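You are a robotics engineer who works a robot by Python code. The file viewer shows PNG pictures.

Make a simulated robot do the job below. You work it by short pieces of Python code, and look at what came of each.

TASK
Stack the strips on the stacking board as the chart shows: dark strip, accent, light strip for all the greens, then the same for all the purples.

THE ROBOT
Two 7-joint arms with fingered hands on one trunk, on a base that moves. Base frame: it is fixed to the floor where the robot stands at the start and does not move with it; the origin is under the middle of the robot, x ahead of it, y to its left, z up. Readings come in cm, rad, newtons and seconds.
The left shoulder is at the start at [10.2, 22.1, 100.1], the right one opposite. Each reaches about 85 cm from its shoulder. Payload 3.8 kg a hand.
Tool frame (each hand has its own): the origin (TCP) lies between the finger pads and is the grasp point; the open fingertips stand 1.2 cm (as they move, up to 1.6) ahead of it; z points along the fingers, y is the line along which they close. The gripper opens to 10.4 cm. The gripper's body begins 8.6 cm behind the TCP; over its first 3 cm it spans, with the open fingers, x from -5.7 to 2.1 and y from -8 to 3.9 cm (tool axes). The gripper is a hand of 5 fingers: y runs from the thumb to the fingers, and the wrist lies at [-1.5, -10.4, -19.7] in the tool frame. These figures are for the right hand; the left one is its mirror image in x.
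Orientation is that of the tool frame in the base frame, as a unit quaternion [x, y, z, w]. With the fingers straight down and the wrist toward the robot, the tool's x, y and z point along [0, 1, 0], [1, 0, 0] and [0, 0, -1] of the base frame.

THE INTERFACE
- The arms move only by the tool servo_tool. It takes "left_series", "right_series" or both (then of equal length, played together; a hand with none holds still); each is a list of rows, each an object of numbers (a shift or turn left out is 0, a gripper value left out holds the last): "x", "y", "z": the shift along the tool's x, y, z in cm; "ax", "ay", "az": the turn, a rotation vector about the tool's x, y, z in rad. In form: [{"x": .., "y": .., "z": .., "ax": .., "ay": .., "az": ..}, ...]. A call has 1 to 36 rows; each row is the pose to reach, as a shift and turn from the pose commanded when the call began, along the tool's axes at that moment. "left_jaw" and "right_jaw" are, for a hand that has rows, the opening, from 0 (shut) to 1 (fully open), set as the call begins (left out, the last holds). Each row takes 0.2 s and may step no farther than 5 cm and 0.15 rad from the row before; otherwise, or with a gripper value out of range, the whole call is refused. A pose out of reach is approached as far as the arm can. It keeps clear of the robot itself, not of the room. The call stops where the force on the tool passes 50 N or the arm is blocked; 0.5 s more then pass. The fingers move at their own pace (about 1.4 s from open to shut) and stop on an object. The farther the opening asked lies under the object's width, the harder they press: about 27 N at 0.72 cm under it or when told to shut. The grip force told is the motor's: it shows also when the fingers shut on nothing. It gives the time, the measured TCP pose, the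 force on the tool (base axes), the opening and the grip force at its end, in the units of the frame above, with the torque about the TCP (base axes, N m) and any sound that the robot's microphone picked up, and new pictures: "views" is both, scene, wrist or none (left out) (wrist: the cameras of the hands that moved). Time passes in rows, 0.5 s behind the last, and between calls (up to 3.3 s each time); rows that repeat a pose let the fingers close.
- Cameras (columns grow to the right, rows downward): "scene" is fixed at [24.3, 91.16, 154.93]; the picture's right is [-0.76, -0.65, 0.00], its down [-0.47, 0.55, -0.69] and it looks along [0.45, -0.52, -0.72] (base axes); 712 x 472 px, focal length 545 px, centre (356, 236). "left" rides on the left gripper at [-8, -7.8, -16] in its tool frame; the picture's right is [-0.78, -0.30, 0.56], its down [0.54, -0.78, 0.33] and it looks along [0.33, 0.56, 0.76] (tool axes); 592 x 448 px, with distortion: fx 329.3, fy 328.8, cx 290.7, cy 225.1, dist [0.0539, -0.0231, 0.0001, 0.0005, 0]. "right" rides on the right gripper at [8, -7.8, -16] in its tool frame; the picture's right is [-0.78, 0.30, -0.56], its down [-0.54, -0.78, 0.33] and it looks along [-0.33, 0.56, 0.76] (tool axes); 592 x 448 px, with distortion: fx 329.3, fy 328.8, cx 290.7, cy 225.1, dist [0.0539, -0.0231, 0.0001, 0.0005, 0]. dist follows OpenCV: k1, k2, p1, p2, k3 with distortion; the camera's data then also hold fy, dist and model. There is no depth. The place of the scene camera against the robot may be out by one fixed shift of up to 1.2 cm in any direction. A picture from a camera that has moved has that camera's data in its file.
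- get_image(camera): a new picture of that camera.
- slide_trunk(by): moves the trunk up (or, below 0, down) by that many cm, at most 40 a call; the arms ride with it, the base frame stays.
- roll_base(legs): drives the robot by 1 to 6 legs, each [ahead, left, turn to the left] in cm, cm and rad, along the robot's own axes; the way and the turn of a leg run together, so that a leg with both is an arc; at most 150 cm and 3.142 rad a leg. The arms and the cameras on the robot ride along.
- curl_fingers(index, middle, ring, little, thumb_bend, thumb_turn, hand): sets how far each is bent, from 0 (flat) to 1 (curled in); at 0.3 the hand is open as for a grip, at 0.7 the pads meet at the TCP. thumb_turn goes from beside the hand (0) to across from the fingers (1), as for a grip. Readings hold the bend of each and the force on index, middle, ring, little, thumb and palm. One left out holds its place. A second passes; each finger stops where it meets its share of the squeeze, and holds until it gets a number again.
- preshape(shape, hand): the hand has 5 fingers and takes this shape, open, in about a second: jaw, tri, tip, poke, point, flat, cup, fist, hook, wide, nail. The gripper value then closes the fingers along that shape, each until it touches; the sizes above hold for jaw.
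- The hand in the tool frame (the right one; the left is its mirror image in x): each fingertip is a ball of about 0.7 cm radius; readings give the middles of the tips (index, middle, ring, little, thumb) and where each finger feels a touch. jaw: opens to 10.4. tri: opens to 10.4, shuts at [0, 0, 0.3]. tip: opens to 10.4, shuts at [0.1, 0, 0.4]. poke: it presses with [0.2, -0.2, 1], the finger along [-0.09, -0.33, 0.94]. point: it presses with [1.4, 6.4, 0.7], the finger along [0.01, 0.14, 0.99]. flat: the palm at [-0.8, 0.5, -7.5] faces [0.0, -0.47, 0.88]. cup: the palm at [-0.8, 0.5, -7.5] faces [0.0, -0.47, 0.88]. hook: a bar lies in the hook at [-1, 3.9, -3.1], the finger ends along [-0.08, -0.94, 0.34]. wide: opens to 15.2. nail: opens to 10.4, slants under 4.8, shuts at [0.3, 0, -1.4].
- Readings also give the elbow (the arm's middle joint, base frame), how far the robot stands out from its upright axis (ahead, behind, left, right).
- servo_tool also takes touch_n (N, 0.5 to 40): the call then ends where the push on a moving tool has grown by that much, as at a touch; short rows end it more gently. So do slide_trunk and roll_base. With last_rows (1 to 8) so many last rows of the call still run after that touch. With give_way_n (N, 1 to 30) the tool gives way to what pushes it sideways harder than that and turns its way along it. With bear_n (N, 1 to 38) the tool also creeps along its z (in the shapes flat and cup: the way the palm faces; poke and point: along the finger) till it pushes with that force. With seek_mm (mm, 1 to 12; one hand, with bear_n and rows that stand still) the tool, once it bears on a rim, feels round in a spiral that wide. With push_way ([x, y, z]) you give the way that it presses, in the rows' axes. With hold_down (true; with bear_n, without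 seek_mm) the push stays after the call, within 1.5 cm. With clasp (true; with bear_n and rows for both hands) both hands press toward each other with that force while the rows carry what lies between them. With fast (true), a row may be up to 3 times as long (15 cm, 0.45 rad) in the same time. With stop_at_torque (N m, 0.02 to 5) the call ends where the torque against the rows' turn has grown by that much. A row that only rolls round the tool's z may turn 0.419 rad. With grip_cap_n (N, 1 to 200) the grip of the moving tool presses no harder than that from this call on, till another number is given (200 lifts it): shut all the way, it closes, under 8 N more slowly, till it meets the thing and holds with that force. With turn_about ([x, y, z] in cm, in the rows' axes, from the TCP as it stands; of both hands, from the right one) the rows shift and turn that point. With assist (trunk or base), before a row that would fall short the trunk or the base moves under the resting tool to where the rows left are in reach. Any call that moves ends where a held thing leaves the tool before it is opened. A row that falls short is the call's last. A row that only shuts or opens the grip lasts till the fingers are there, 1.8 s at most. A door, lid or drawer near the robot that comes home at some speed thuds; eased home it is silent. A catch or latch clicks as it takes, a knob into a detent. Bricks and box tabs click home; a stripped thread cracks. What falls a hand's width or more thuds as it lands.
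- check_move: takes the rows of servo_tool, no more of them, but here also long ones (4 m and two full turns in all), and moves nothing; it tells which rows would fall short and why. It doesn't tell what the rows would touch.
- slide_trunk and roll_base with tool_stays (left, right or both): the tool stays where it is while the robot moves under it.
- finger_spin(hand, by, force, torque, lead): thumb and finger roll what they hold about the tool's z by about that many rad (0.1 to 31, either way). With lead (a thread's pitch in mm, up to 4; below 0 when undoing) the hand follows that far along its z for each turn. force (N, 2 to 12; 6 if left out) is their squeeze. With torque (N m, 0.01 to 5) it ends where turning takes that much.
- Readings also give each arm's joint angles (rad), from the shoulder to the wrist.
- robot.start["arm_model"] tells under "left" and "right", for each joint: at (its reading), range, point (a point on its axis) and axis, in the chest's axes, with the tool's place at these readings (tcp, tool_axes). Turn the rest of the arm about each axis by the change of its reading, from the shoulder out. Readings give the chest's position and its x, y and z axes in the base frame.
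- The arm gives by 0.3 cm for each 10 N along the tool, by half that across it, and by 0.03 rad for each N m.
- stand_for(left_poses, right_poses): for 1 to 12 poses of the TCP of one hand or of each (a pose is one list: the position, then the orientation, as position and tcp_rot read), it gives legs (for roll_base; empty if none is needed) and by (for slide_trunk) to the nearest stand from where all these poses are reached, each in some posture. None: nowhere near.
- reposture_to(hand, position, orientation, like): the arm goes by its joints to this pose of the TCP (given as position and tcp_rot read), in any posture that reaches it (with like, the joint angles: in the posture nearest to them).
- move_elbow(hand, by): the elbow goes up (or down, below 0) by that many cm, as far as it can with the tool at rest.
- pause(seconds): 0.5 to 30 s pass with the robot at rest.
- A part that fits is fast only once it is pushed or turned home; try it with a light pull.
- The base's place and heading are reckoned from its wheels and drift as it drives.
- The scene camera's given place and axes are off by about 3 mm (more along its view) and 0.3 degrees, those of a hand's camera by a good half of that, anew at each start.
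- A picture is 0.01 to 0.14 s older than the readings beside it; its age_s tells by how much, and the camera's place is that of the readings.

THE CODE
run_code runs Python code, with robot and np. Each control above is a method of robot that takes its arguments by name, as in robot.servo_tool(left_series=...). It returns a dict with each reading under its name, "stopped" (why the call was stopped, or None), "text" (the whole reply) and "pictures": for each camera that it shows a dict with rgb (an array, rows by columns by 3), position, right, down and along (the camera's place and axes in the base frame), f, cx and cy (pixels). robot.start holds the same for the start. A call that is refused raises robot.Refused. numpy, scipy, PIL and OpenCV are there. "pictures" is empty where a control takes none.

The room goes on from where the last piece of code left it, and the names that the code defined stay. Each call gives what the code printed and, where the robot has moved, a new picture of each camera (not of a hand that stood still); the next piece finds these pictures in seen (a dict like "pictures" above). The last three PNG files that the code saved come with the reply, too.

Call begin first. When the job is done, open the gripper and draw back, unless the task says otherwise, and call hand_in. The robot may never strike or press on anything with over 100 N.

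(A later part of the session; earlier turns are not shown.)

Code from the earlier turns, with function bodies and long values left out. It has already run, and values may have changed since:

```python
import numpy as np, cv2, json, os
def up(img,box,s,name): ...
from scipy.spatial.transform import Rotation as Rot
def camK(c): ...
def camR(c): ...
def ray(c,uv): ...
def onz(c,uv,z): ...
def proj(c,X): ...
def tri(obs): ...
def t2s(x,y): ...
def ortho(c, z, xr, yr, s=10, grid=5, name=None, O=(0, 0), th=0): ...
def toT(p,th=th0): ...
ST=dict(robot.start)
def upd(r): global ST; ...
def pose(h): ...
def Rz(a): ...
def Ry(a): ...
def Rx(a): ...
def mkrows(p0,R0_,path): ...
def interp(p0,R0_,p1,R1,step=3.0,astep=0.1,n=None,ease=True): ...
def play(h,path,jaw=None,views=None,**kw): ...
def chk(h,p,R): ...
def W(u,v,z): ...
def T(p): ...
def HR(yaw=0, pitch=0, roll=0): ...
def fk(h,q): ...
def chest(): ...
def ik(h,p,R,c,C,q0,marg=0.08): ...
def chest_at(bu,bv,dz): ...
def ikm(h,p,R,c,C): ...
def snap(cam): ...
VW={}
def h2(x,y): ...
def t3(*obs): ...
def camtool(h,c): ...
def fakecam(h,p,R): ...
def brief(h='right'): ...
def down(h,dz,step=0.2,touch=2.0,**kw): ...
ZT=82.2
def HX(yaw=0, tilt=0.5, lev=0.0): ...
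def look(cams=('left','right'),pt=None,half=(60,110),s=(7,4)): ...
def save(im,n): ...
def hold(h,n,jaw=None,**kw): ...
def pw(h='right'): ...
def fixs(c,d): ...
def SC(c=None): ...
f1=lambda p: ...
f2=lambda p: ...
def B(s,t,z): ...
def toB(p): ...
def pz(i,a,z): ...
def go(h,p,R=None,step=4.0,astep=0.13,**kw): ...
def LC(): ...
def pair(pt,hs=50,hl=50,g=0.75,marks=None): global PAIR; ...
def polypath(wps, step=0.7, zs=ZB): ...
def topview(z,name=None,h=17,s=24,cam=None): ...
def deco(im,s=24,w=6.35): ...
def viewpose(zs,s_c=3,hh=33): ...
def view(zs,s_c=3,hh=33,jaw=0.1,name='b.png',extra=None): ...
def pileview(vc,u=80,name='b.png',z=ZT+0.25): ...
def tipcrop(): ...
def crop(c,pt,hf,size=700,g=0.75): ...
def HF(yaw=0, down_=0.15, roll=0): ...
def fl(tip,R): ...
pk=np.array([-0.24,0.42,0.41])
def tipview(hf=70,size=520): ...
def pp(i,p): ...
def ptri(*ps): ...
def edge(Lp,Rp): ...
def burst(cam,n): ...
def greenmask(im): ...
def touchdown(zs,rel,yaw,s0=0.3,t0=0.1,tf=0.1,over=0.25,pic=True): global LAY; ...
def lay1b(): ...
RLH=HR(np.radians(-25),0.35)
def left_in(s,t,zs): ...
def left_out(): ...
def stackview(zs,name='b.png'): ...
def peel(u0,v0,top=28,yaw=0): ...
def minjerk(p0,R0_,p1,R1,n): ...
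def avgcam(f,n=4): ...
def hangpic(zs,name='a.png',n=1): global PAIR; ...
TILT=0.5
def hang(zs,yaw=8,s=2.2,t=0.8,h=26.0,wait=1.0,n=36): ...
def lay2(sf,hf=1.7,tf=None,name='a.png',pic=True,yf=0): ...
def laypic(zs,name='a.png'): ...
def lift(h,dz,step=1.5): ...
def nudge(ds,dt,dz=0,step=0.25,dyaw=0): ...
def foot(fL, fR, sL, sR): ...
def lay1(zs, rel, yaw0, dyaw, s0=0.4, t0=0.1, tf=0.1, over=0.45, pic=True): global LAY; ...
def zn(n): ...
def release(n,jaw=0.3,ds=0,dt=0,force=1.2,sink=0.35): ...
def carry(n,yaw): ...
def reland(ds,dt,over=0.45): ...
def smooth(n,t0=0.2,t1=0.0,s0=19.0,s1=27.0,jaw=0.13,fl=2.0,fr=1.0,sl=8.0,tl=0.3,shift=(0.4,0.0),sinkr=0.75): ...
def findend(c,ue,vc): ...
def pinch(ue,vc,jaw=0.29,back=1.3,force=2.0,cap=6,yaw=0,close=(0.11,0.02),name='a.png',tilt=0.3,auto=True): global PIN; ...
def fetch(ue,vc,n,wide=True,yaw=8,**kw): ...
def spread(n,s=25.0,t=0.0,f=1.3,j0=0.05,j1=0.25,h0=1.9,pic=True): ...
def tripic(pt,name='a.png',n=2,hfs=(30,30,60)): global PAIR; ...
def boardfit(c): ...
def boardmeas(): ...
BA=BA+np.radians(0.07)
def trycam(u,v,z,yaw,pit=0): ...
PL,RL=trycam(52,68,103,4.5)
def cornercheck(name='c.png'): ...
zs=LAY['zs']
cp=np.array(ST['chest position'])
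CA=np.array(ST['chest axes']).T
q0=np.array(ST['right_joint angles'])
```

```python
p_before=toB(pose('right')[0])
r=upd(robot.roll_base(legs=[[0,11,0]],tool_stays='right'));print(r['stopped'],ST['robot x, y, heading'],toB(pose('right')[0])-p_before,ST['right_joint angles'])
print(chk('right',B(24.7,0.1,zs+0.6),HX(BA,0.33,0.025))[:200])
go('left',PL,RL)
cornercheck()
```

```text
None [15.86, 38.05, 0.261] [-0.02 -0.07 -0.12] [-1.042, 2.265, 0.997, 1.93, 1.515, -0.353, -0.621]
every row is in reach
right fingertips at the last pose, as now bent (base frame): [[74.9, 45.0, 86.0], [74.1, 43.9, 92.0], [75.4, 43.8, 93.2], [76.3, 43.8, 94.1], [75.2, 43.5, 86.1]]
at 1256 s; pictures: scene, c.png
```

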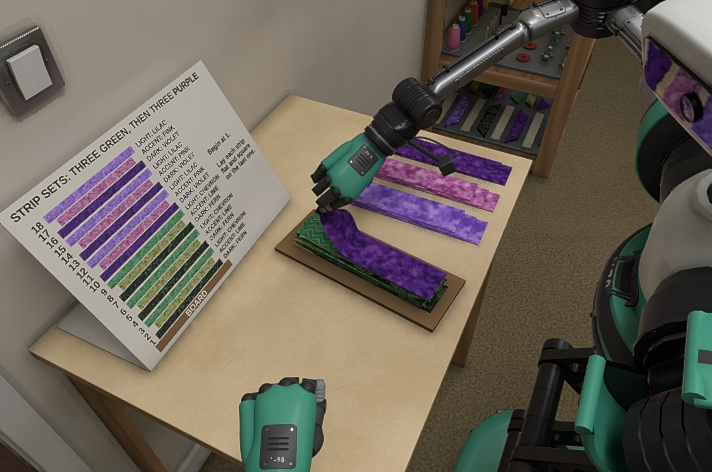

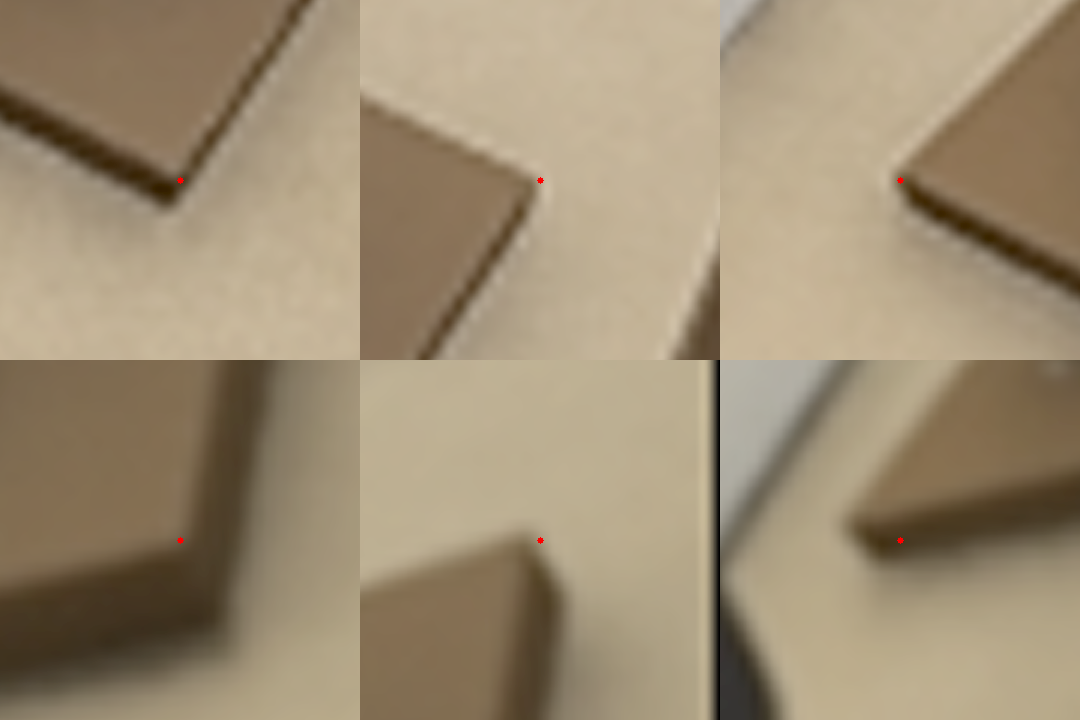

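```python
sf=24.7;tf=0.1
play('right',polypath([(sf-2.3,0.1,5.9,2,0.6),(sf-0.6,tf,3.5,0,0.42),(sf,tf,2.6,0,0.33)],0.5,zs))
print('TCP',toB(pose('right')[0]),ST['right_joint angles']);laypic(zs+0.2)
```

```text
TCP [24.59  0.26 88.71] [-1.152, 2.435, 1.04, 1.583, 2.142, -0.531, -1.018]
at 1259 s; pictures: scene, right, a.png
```

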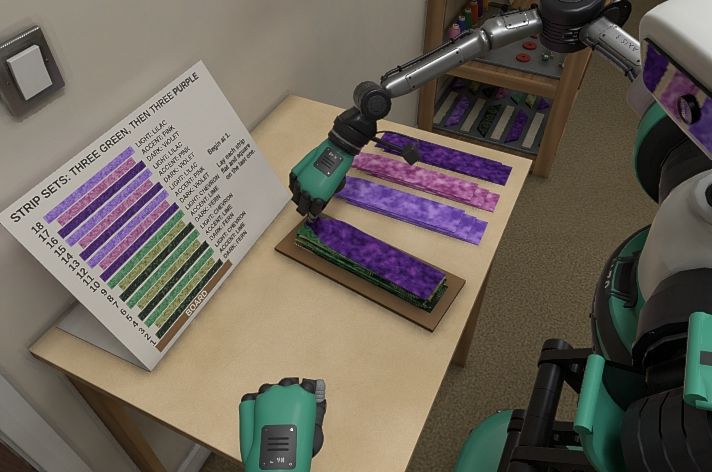

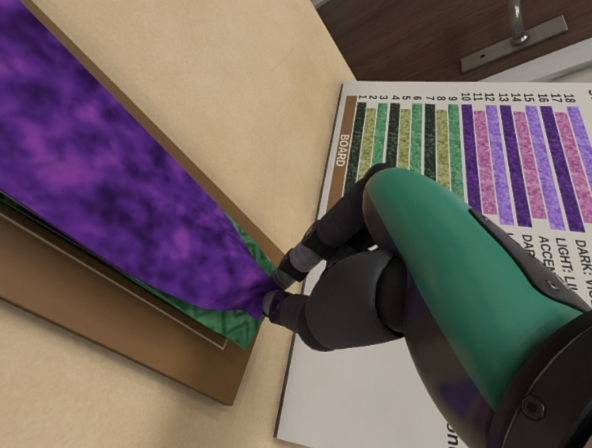

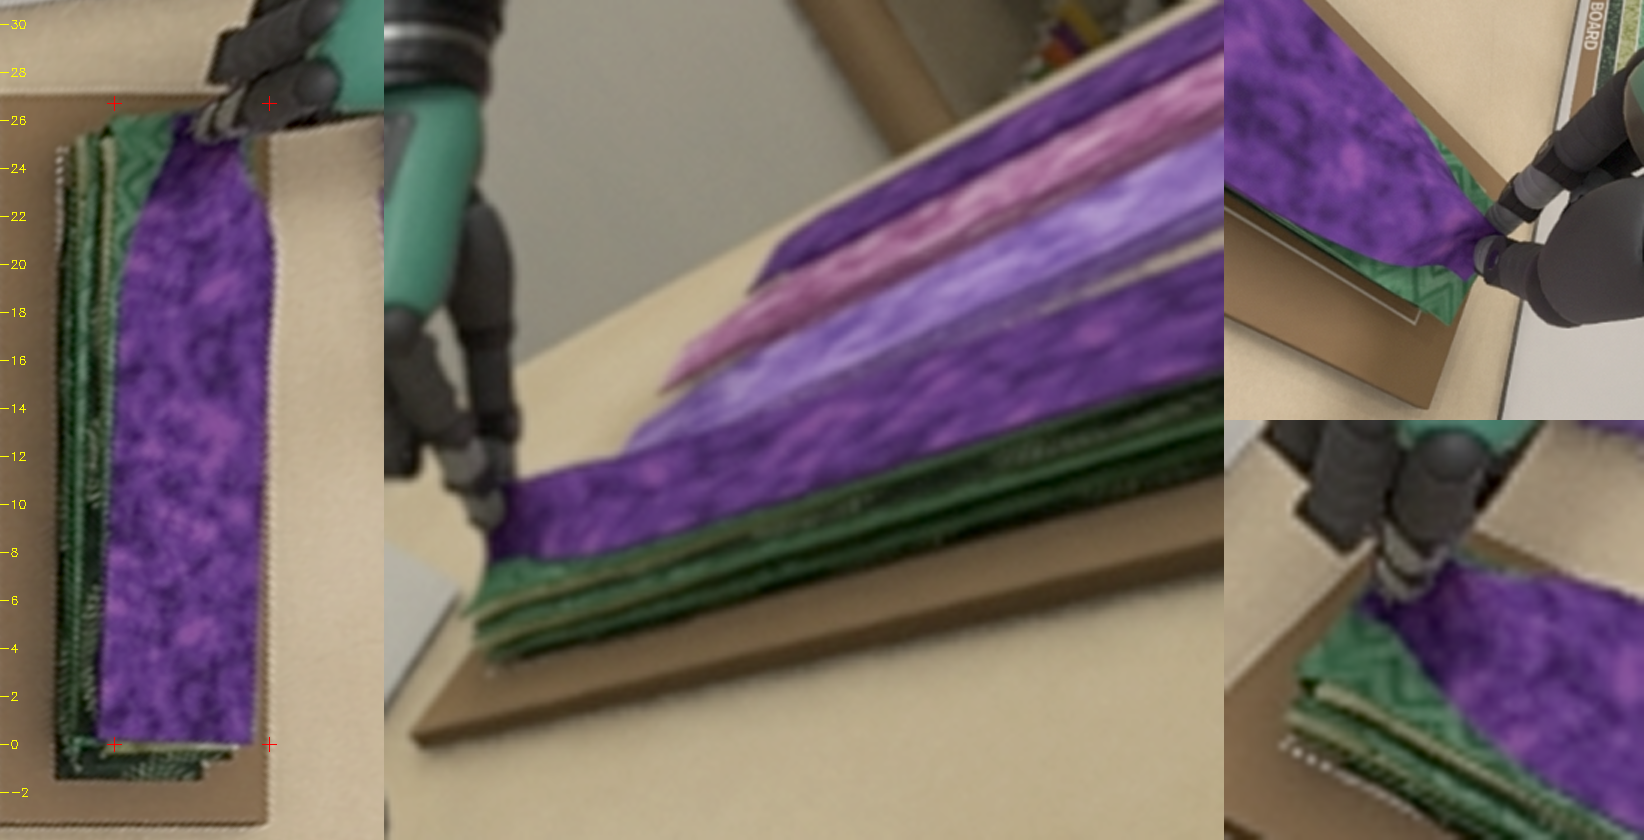

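```python
try:
    release(10,ds=0.2,dt=-0.05,sink=0.5)
except Exception as e: print('ERR',e)
N=10;print(ST['right_joint angles'],T(ST['right_elbow']))
```

```text
right pos [84.3  23.43 87.09] F [-0.8, -1.6, -0.1] w 0.04 gf 4.2 ff [0.0, 0.1, 0.1, 0.0, 0.0, 0.1] tips [0.07, 0.54, 0.55] [0.0, -1.02, 0.41] t 1262.4
right pos [84.22 23.39 86.85] F [0.0, 0.5, -0.3] w 3.09 gf 0.0 ff [0.0, 0.0, 0.0, 0.0, 0.1, 0.0] tips [-0.01, 2.25, 0.43] [-0.05, -2.43, 0.28] t 1264.8
[-0.403, 2.381, 0.775, 2.114, 1.859, -0.93, 0.749] [ 43.66  -8.38 131.73]
at 1271 s; pictures: scene, right, b.png
```

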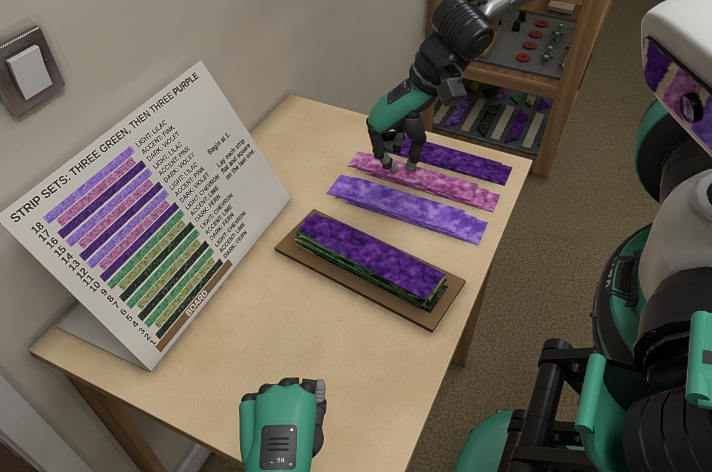

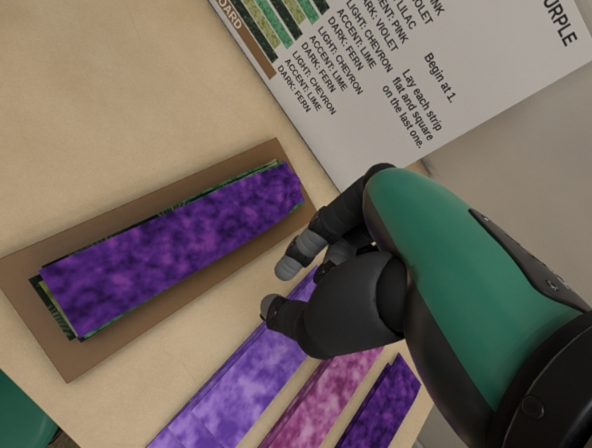

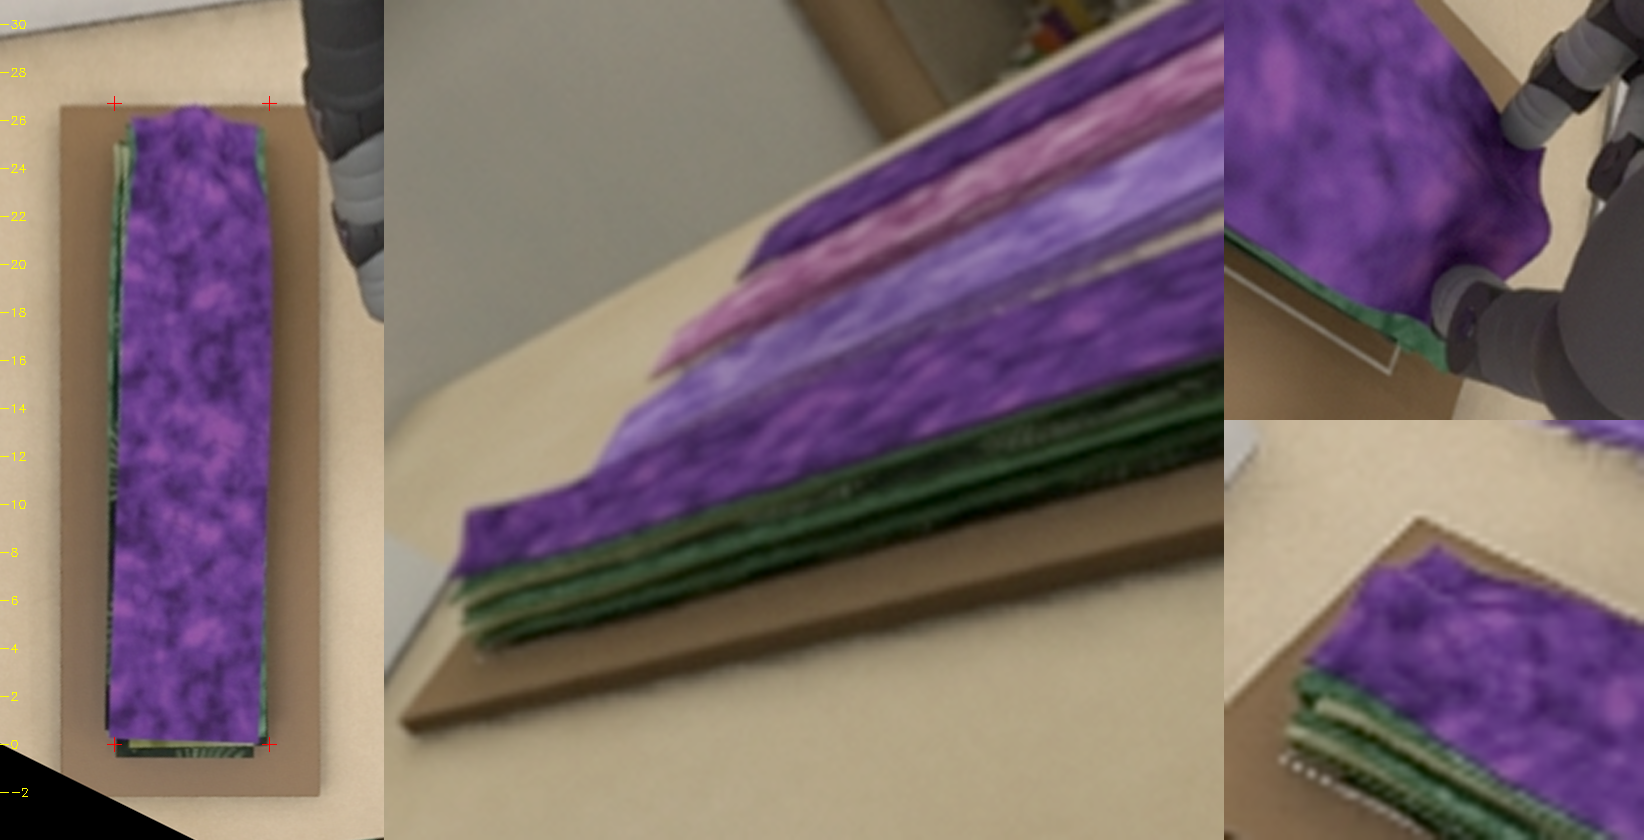

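```python
P=W(68,5,112);R=HX(0,0.4,0.025)
go('right',P,R)
cp=np.array(ST['chest position']);CA=np.array(ST['chest axes']).T
for g in ([0.9,0.9,-0.6,2.1,1.3,-1.7,-0.6],[0.6,0.8,-0.3,2.1,1.3,-1.7,-0.6]):
    q,e=ik('right',P,R,cp,CA,np.array(g));print(q.round(2),e,T(cp+CA@fk('right',q)[2][3]))
print(ST['right_joint angles'],T(ST['right_elbow']))
```

```text
[ 0.94  0.96  0.02  1.97  1.79 -1.83 -0.92] 1.975745132563282e-05 [ 43.95 -13.47 103.88]
[ 0.94  0.87  0.07  1.97  1.73 -1.91 -0.9 ] 1.2588977160449575e-05 [ 45.41 -11.99 102.6 ]
[-0.276, 1.676, 0.88, 1.969, 2.274, -1.293, -1.187] [ 34.01 -18.44 117.95]
at 1275 s; pictures: scene, right
```

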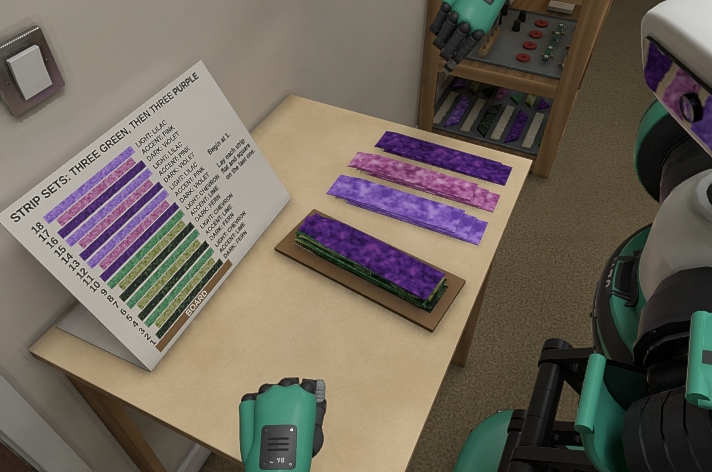

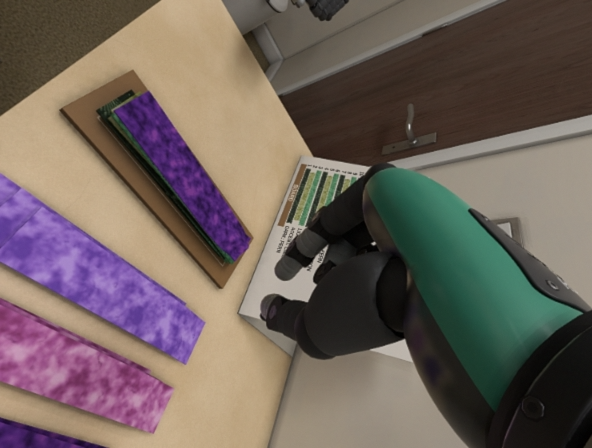

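```python
r=upd(robot.reposture_to(hand='right',position=[float(x) for x in P],orientation=[float(x) for x in Rot.from_matrix(R).as_quat()],like=[0.94,0.96,0.02,1.97,1.79,-1.83,-0.92]))
print(r['stopped'],ST['right_joint angles'],T(ST['right_elbow']))
def chkpath(h,path):
    p0,R0_=pose(h);return robot.check_move(**{h+'_series':mkrows(p0,R0_,path)})['text'].split('\n')[0]
zs=zn(10)
print(ST['left_joint angles'],T(ST['left_elbow']))
print(chkpath('left',[(W(70,52,97),HR(np.radians(-50),0.45)),(B(8,0.2,zs+7)-RLH@pk,RLH),(B(8,0.2,zs-0.5)-RLH@pk,RLH),(B(8,0.2,zs+6)-RLH@pk,RLH),(W(70,52,97),HR(np.radians(-50),0.45)),(PL,RL)]))
print(chkpath('right',[(B(22,0,zs+9),HX(BA,0.35,0.025)),(B(19,0,zs+0.7),HX(BA,0.35,0.025)),(B(27,0,zs),HX(BA,0.35,0.025))]))
```

```text
None [-0.195, 1.693, 0.873, 1.951, 2.304, -1.332, -1.161] [ 34.52 -18.34 116.45]
[1.963, 1.829, -2.0, 2.114, 2.857, -0.782, -1.595] [ 26.83  83.5  109.47]
every row is in reach
every row is in reach
at 1278 s; pictures: scene
```

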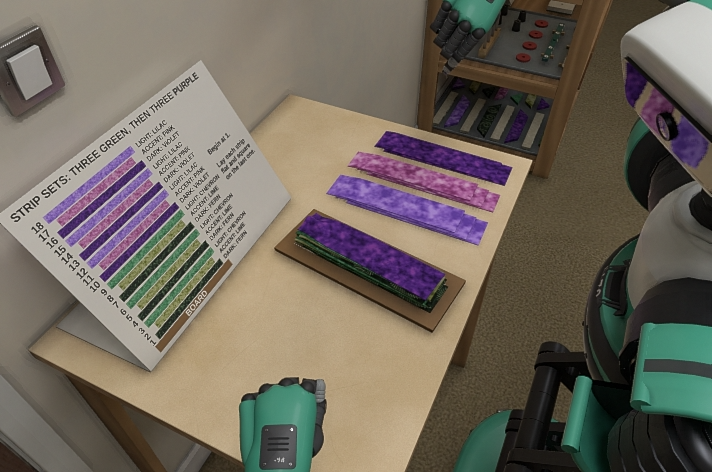

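```python
print(r['text'][:200]);print(ST['chest position'],ST['chest axes'],ST['trunk travel left (down, up)'] if 'trunk travel left (down, up)' in ST else '')
r=upd(robot.move_elbow(hand='right',by=-14));print(r['stopped'],r['text'][:150],ST['right_joint angles'],T(ST['right_elbow']),T(pose('right')[0]))
```

```text
time_s: 1277.8
left_position: [49.24, 72.33, 96.06]
left_tcp_rot: [0.873, 0.333, 0.126, 0.333]
left_contact_force: [-0.1, 0.6, -0.7]
left_wrist_torque: [-0.04, 0.03, -0.03]
left_grip_width: 0.01
left_
[17.6, 38.62, 112.3] [[0.9525, 0.25, -0.1742], [-0.2538, 0.9672, 0.0], [0.1685, 0.0442, 0.9847]] [-19.8, 25.8]
None time_s: 1279.4
left_position: [49.24, 72.33, 96.06]
left_tcp_rot: [0.873, 0.333, 0.126, 0.333]
left_contact_force: [0.8, 0.4, -0.1]
left_wrist_torque: [-0.197, 1.695, 0.873, 1.95, 2.304, -1.33, -1.162] [ 34.64 -18.17 116.77] [ 67.97   5.   111.91]
at 1279 s; pictures: scene
```

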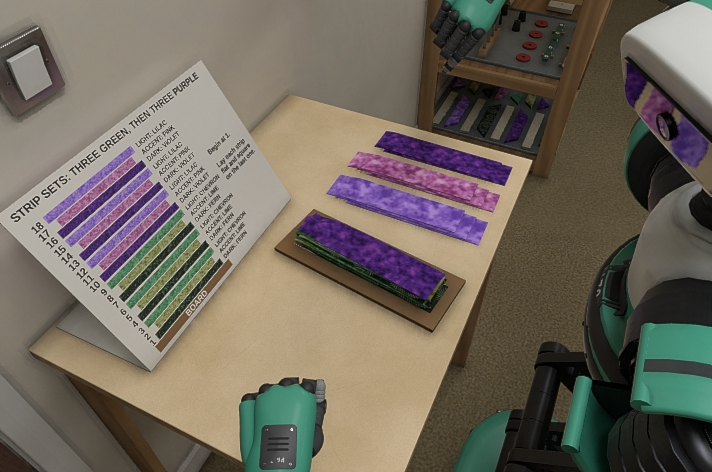

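```python
print(r['text']);print([k for k in r.keys()])
```

```text
time_s: 1279.4
left_position: [49.24, 72.33, 96.06]
left_tcp_rot: [0.873, 0.333, 0.126, 0.333]
left_contact_force: [0.8, 0.4, -0.1]
left_wrist_torque: [0.02, 0.0, -0.01]
left_grip_width: 0.01
left_grip_force: 0.1
left_shape: fist
left_bend: [1.0, 1.0, 1.0, 1.0, 0.86, 0.85]
left_finger forces: [0.0, 0.1, 0.0, 0.0, 0.1, 0.1]
left_fingertips: [[-0.54, -0.42, -5.74], [0.98, -0.66, -5.71], [2.47, -0.92, -6.19], [3.65, -1.05, -6.73], [-2.03, 1.76, -1.97]]
left_joint angles: [1.963, 1.829, -2.0, 2.114, 2.857, -0.782, -1.595]
left_elbow: [4.0, 87.61, 109.47]
right_position: [64.28, 22.65, 111.91]
right_tcp_rot: [-0.131, 0.971, 0.04, 0.196]
right_contact_force: [0.3, 0.1, 0.4]
right_wrist_torque: [0.01, 0.0, -0.04]
right_grip_width: 0.88
right_grip_force: 0.1
right_shape: tip
right_bend: [0.65, 0.93, 0.95, 0.96, 0.67, 1.0]
right_finger forces: [0.0, 0.1, 0.1, 0.1, 0.0, 0.0]
right_fingertips: [[0.13, 1.24, 0.46], [-0.93, -0.41, -4.71], [-2.39, -0.57, -5.55], [-3.59, -0.76, -6.2], [-0.06, -1.35, 0.36]]
right_joint angles: [-0.197, 1.695, 0.873, 1.95, 2.304, -1.33, -1.162]
right_elbow: [38.19, -8.45, 116.77]
right hand out of reach, approached as far as the arm can: row 1
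trunk travel left (down, up): [-19.8, 25.8]
robot x, y, heading: [15.86, 38.05, 0.261]
stands out: [46.9, 37.2, 57.4, 57.5]
chest position: [17.6, 38.62, 112.3]
chest axes: [[0.9525, 0.25, -0.1742], [-0.2538, 0.9672, 0.0], [0.1685, 0.0442, 0.9847]]
['stopped', 'text', 'time_s', 'left_position', 'left_tcp_rot', 'left_contact_force', 'left_wrist_torque', 'left_grip_width', 'left_grip_force', 'left_shape', 'left_bend', 'left_finger forces', 'left_fingertips', 'left_joint angles', 'left_elbow', 'right_position', 'right_tcp_rot', 'right_contact_force', 'right_wrist_torque', 'right_grip_width', 'right_grip_force', 'right_shape', 'right_bend', 'right_finger forces', 'right_fingertips', 'right_joint angles', 'right_elbow', 'right hand out of reach, approached as far as the arm can', 'trunk travel left (down, up)', 'robot x, y, heading', 'stands out', 'chest position', 'chest axes', 'pictures']
at 1279 s; pictures: none, as the robot has not moved
```

```python
cp=np.array(ST['chest position']);CA=np.array(ST['chest axes']).T
P=W(76,18,104);R=HX(0,0.4,0.025)
q,e=ik('right',P,R,cp,CA,np.array([1.06,0.675,-0.646,1.7,1.379,-1.4,-1.084]));print(q.round(2),e,T(cp+CA@fk('right',q)[2][3]))
try:
    r=upd(robot.reposture_to(hand='right',position=[float(x) for x in P],orientation=[float(x) for x in Rot.from_matrix(R).as_quat()],like=[float(x) for x in q]))
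    print(r['stopped'],ST['right_joint angles'],T(ST['right_elbow']),ST['chest position'])
except robot.Refused as e: print('refused',e)
```

```text
[ 1.16  0.78 -0.49  1.92  1.54 -1.54 -0.83] 8.127626990363388e-06 [ 50.13  -9.3  101.79]
None [-0.476, 2.175, 0.789, 1.915, 2.429, -0.771, -1.192] [ 43.36 -12.55 125.2 ] [17.59, 38.62, 112.3]
at 1283 s; pictures: scene, right
```

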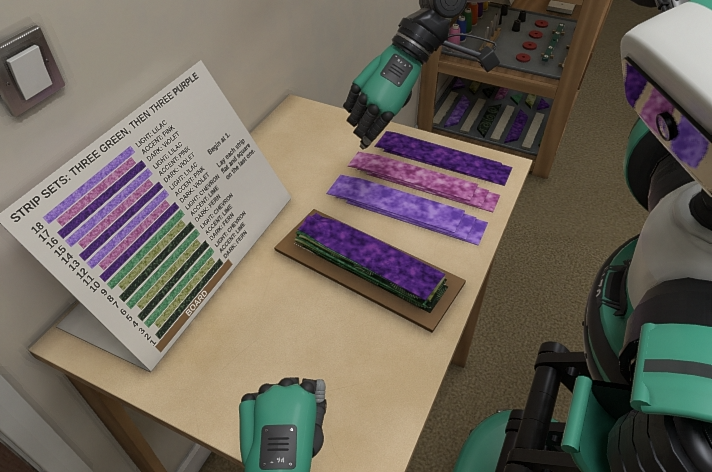

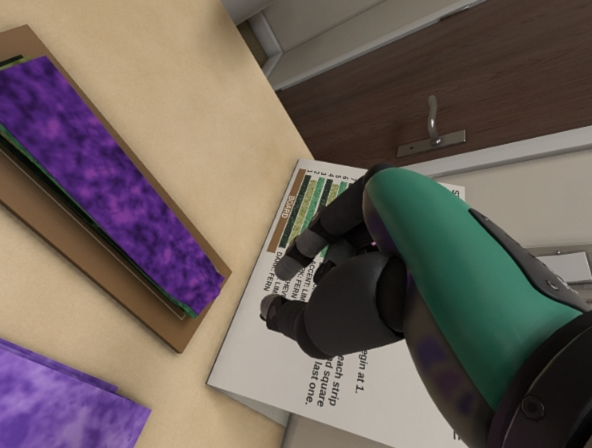

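```python
for p,tl in [((68,5,112),0.4),((65,-8,110),0.5),((68,-10,102),0.7),((78,-8,97),0.7)]:
    try: go('right',W(*p),HX(0,tl,0.025))
    except Exception as e: print(e);break
    print(p,ST['right_joint angles'],T(ST['right_elbow']))
```

```text
(68, 5, 112) [-0.089, 1.709, 0.757, 1.953, 2.316, -1.319, -1.166] [ 34.35 -18.35 117.07]
(65, -8, 110) [0.019, 1.326, 0.841, 1.833, 2.108, -1.691, -1.382] [ 31.65 -18.29 106.62]
(68, -10, 102) [-0.052, 1.065, 0.812, 1.888, 1.908, -1.559, -1.669] [ 29.92 -15.88  99.66]
(78, -8, 97) [0.29, 1.4, 0.061, 1.665, 2.112, -1.129, -1.845] [ 34.4  -18.43 107.4 ]
at 1289 s; pictures: scene, right
```

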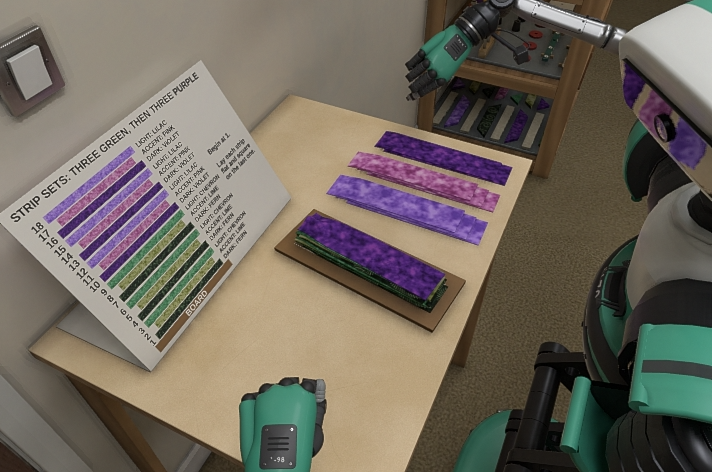

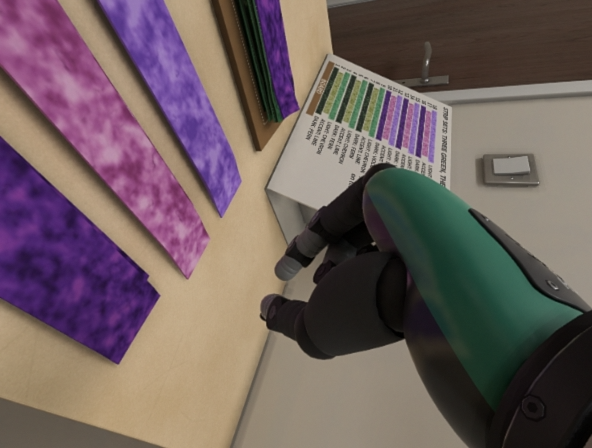

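```python
r=upd(robot.move_elbow(hand='right',by=-12));print(r['stopped'],[k for k in r if 'reach' in k],ST['right_joint angles'],T(ST['right_elbow']))
go('right',W(80,10,98),HX(0,0.4,0.025));print(ST['right_joint angles'],T(ST['right_elbow']))
```

```text
None [] [0.515, 0.86, 0.302, 1.662, 1.571, -1.597, -1.719] [ 39.48 -12.06  95.42]
[0.922, 0.7, -0.227, 1.731, 1.417, -1.648, -1.155] [48.45 -7.61 97.04]
at 1292 s; pictures: scene, right
```

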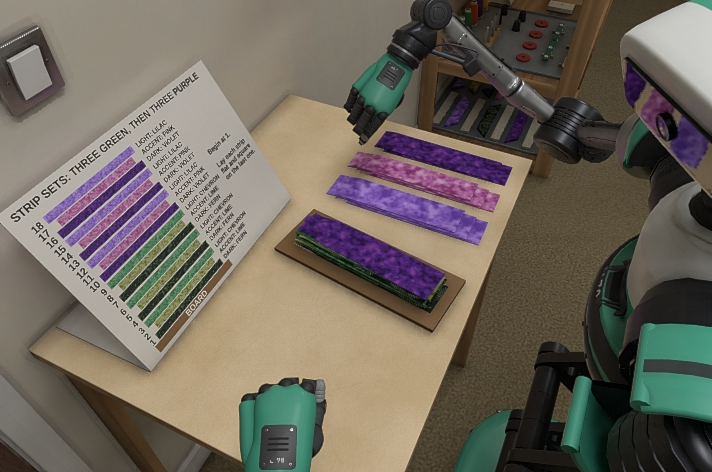

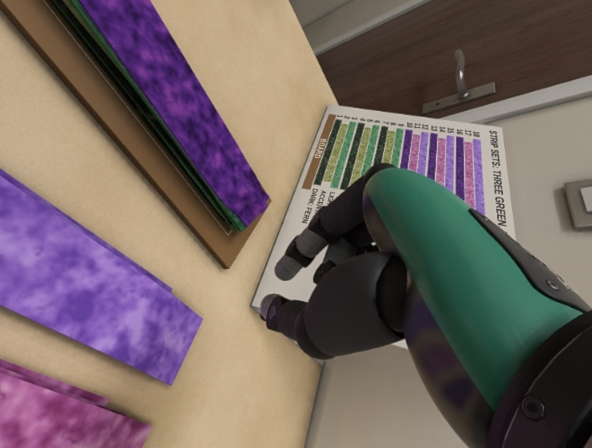

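```python
r=upd(robot.slide_trunk(by=3,tool_stays='both'));print(r['stopped'],ST['chest position'],ST['right_joint angles'],T(ST['right_elbow']))
def elbow_to(z,tol=1.5,h='right'):
    e=ST[h+'_elbow'][2]
    if abs(z-e)>tol: upd(robot.move_elbow(hand=h,by=float(z-e)))
    print('elbow',T(ST[h+'_elbow']).round(1),ST[h+'_joint angles'])
elbow_to(103)
def smooth(n,t0=0.2,t1=0.0,s0=19.0,s1=27.0,jaw=0.13,fl=2.0,fr=1.0,sl=8.0,tl=0.3,shift=(0.28,0.0),sinkr=0.75,zs=None):
    if zs is None: zs=zn(n)
    RF=HX(BA,0.35,0.025)
    go('right',B(22,t0,zs+9),RF,jaw=jaw)
    left_in(sl,tl,zs)
    go('left',B(sl,tl,zs+0.8)-RLH@pk,RLH,step=0.4)
    p,R=pose('left');play('left',interp(p,R,B(sl+shift[0],tl+shift[1],zs-0.05-0.03*n)-RLH@pk,RLH,0.15,ease=False),touch_n=4)
    hold('left',4,bear_n=fl,push_way=pw('left'),hold_down=True);print('left tip',toB(pose('left')[0]+pose('left')[1]@np.array(ST['left_fingertips'][0])),ST['left_contact_force'])
    go('right',B(s0,t0,zs+2.0),RF)
    go('right',B(s0,t0,zs+sinkr),RF,step=0.3)
    p0,R0_=pose('right');z=p0[2]
    play('right',interp(p0,R0_,B(s1,t1,z),R0_,n=22,ease=False),bear_n=fr,push_way=pw());print('right',toB(pose('right')[0]),ST['right_contact_force'],'left',ST['left_contact_force'],'elbow',T(ST['right_elbow']))
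    lift('right',6)
    left_out()
    stackview(zs)
def left_out():
    p,R=pose('left');play('left',interp(p,R,p+[0,0,6],R,2))
    p,R=pose('left');pw_,Rw=W(70,52,98),HR(np.radians(-50),0.45);play('left',interp(p,R,pw_,Rw,4.0,0.13)+interp(pw_,Rw,PL,RL,4.0,0.13))
    upd(robot.preshape(shape='fist',hand='left'))
smooth(10,t0=0.0,t1=0.0,tl=0.2,sinkr=0.45,fr=1.2)
print(ST['left_joint angles'],T(pose('left')[0]))
```

```text
None [16.64, 38.5, 115.34] [0.833, 0.682, -0.234, 1.7, 1.384, -1.6, -1.216] [46.57 -7.25 98.99]
elbow [ 45.6 -11.4 102.7] [0.929, 0.876, -0.471, 1.695, 1.566, -1.408, -1.204]
left tip [ 7.85  0.32 86.02] [-0.3, -0.7, 3.1]
right [27.   -0.03 86.55] [-0.1, 1.0, 0.5] left [-0.1, 0.0, 2.1] elbow [50.54 -2.51 99.19]
[2.133, 1.789, -2.278, 2.061, 2.854, -0.752, -1.672] [66.62 56.69 96.08]
at 1327 s; pictures: scene, right, left, b.png
```

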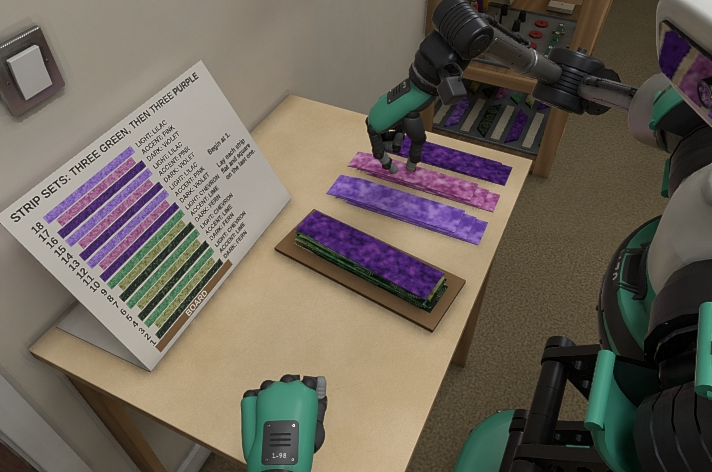

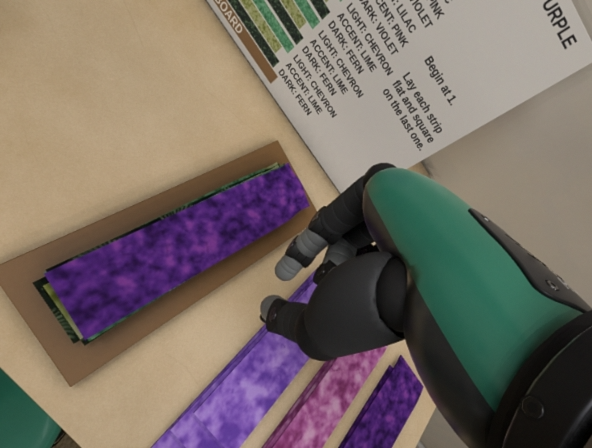

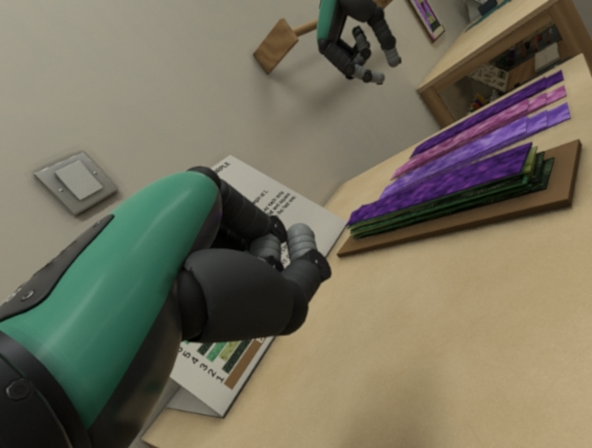

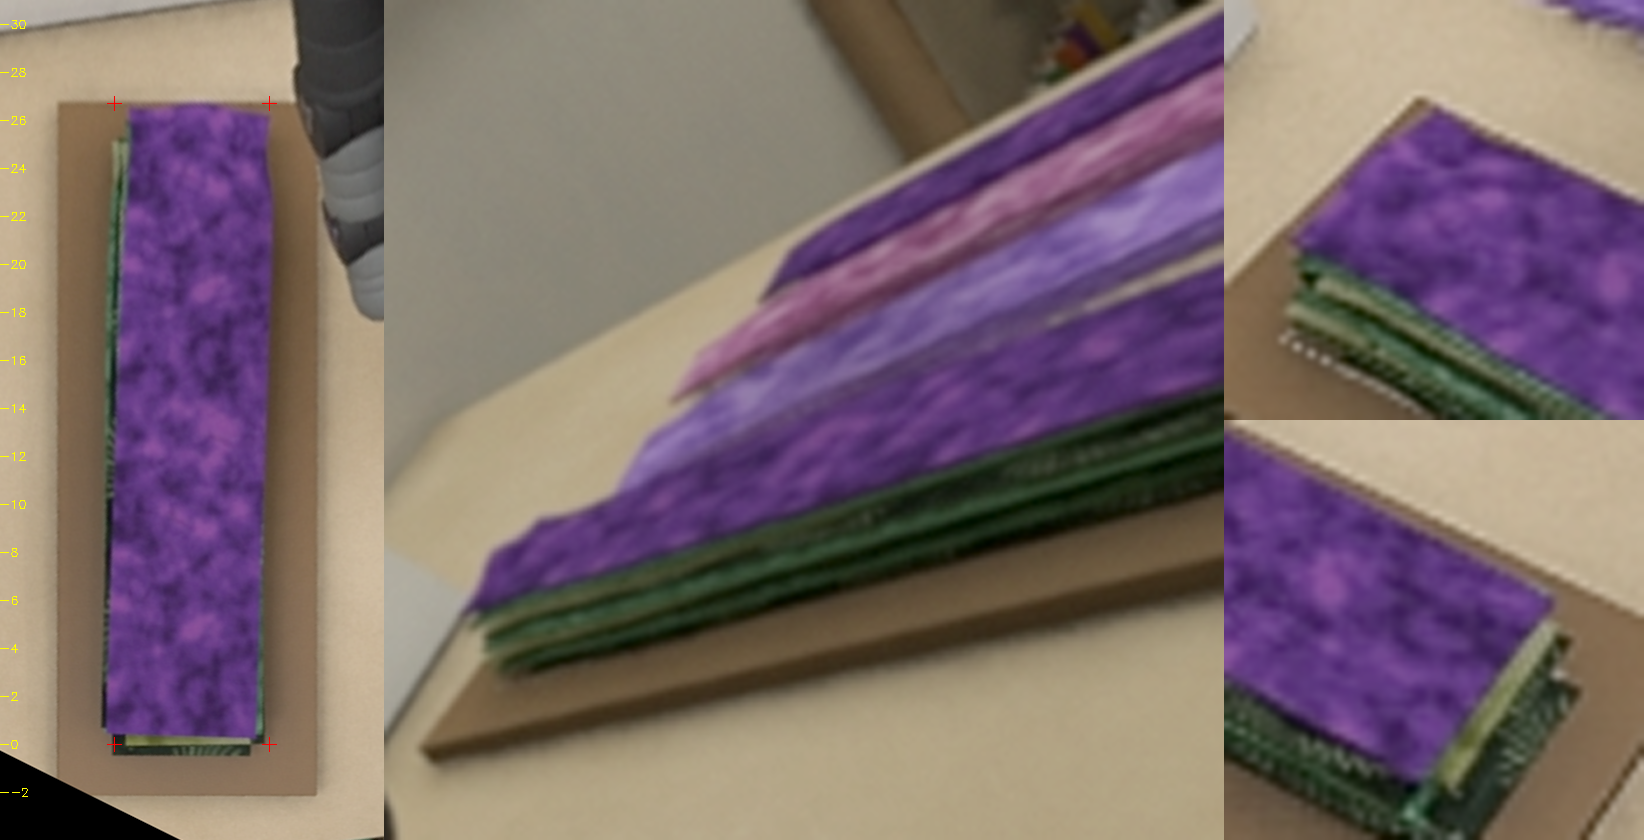

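```python
def carrypath(n,yaw,mid=None):
    u0,v0=PIN['p'][:2];zs=zn(n);path=[]
    for ds,h,tl in [(-4,10,0.8),(-8.3,15,0.9),(-13,19.3,0.8),(-17,22,0.6),(-19.5,23.6,0.5),(-21,28,0.5)]:
        path.append((W(u0+ds,v0,ZT+0.4+h),HX(0,tl,0.025)))
    path.append((W(u0-21,v0,zs+25.9),HX(0,0.5,0.025)))
    for s,t_,h,yw,tl in [(2.6,0.9,25.9,yaw,TILT),(2.3,0.9,23.5,yaw,TILT),(10.3,0.6,19,yaw*0.8,0.55),(14.5,0.4,14.6,yaw*.55,0.8),(19,0.2,10,yaw*.3,0.8),(22.4,0.1,5.8,0,0.6),(24.7,0.1,0.3,0,0.33)]:
        path.append((B(s,t_,zs+h),HX(BA+np.radians(yw),tl,0.025)))
    return path
go('right',W(78,3,99),HX(0,0.3,0.025));print(ST['right_joint angles'],T(ST['right_elbow']))
ok=pinch(87.8,-1.2,jaw=0.26,back=1.55,force=2.5,close=(0.11,0.02),name='c.png');print(ok,T(ST['right_elbow']),ST['right_joint angles'])
print(chkpath('right',carrypath(10,0)))
```

```text
[0.972, 1.018, -0.475, 1.59, 1.745, -1.515, -1.295] [ 43.45 -13.65 105.86]
end 87.65 -1.22 width 5.45
STOPPED: stopped in row 12 (right hand): the force on the tool changed by as much as was asked; the commanded pose now lies on the row's line, as far along as the tool got
right pos [86.39 -1.13 83.34] F [0.1, 0.1, 1.2] w 1.03 gf 2.6 ff [0.1, 0.0, 0.1, 0.0, 0.0, 0.0] tips [0.19, 0.4, 0.15] [-0.02, -0.96, 0.07] t 1338.8
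right pos [86.3  -1.16 83.37] F [0.4, 0.1, 2.8] w 0.0 gf 0.5 ff [0.0, 0.0, 0.0, 0.1, 0.0, 0.0] tips [0.21, 0.21, 0.3] [0.01, -0.96, 0.29] t 1340.9
STOPPED: stopped in row 4 (right hand): the held thing left the tool; the commanded pose is now the measured one
right pos [86.2  -1.15 83.8 ] F [-0.1, -0.2, 0.2] w 0.0 gf 0.0 ff [0.1, 0.1, 0.0, 0.0, 0.1, 0.0] tips [0.2, 0.62, 0.5] [0.05, -0.86, 0.29] t 1342.2
False [ 49.31  -7.44 102.92] [1.044, 0.71, -0.579, 0.915, 1.578, -1.436, -1.777]
every row is in reach
at 1342 s; pictures: scene, right, c.png
```

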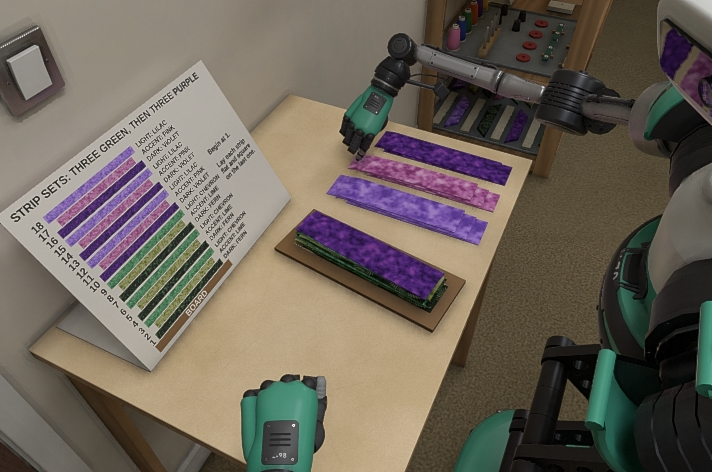

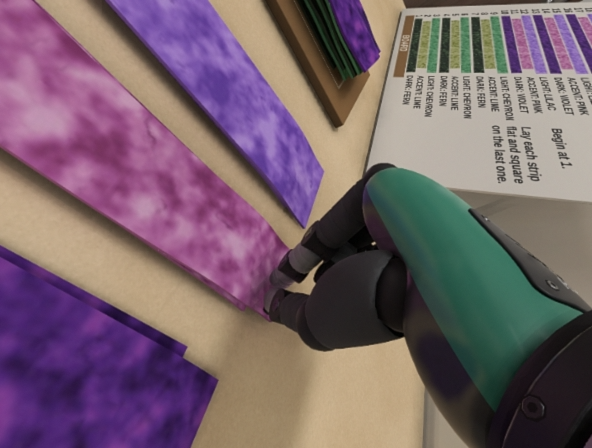

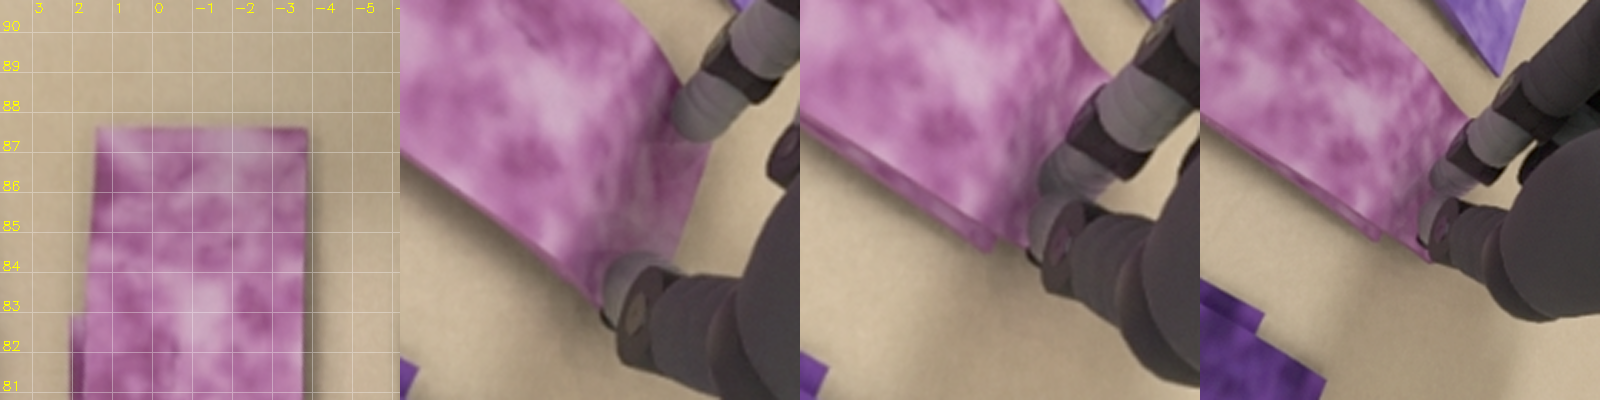

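```python
lift('right',1.5,0.5);lift('right',4);im=pileview(-1.2,u=81);print(findend(VW['pile'],87.7,-1.2))
```

```text
(np.float64(87.65), np.float64(-0.2749999999999999), np.float64(5.15))
at 1346 s; pictures: scene, right, b.png
```

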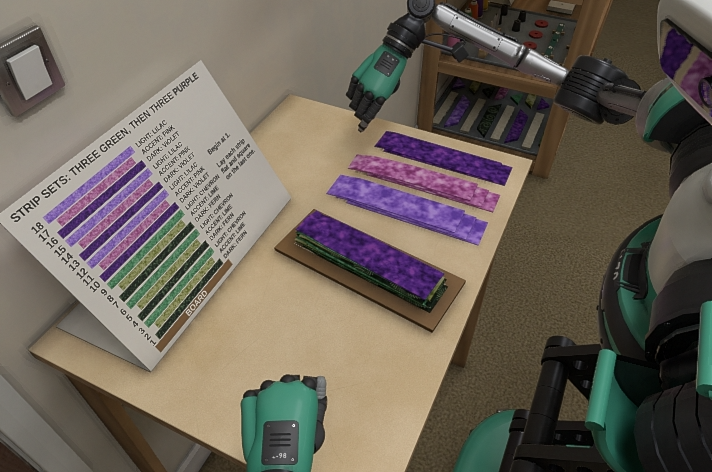

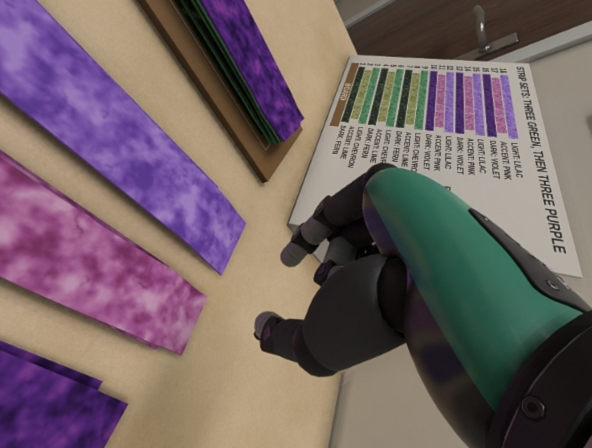

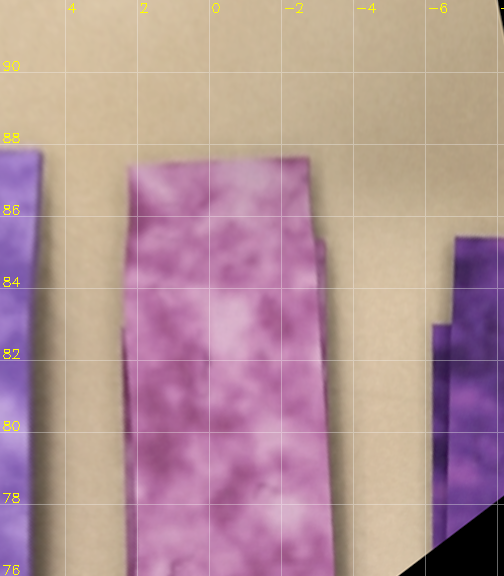

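```python
ok=pinch(87.7,-0.3,jaw=0.345,back=1.45,force=2.5,close=(0.18,0.10,0.03),name='c.png');print(ok,T(ST['right_elbow']),ST['right_joint angles'])
print(chkpath('right',carrypath(10,0)))
```

```text
end 87.6 -0.35 width 5.1
STOPPED: stopped in row 12 (right hand): the force on the tool changed by as much as was asked; the commanded pose now lies on the row's line, as far along as the tool got
right pos [86.03 -0.3  83.31] F [0.7, -0.5, 1.4] w 1.53 gf 4.1 ff [0.0, 0.1, 0.0, 0.0, 0.0, 0.1] tips [0.02, 0.89, 0.33] [-0.09, -1.21, 0.16] t 1353.5
right pos [86.31 -0.3  83.14] F [-0.1, 0.3, 3.1] w 1.1 gf 4.8 ff [0.0, 0.1, 0.1, 0.0, 0.0, 0.0] tips [0.11, 0.73, 0.28] [-0.09, -1.11, 0.22] t 1355.4
right pos [86.3  -0.27 83.16] F [0.8, 0.3, 2.3] w 0.77 gf 5.9 ff [0.0, 0.0, 0.0, 0.0, 0.1, 0.1] tips [0.21, 0.51, 0.28] [-0.07, -1.01, 0.18] t 1356.5
right pos [85.25 -0.24 87.73] F [0.1, -0.5, 0.5] w 0.78 gf 6.4 ff [0.1, 0.0, 0.0, 0.0, 0.1, 0.0] tips [0.21, 0.51, 0.28] [-0.07, -1.01, 0.18] t 1358.7
True [ 43.75 -11.19 100.57] [0.775, 0.859, -0.394, 1.34, 1.611, -1.251, -1.747]
every row is in reach
at 1359 s; pictures: scene, right, c.png
```

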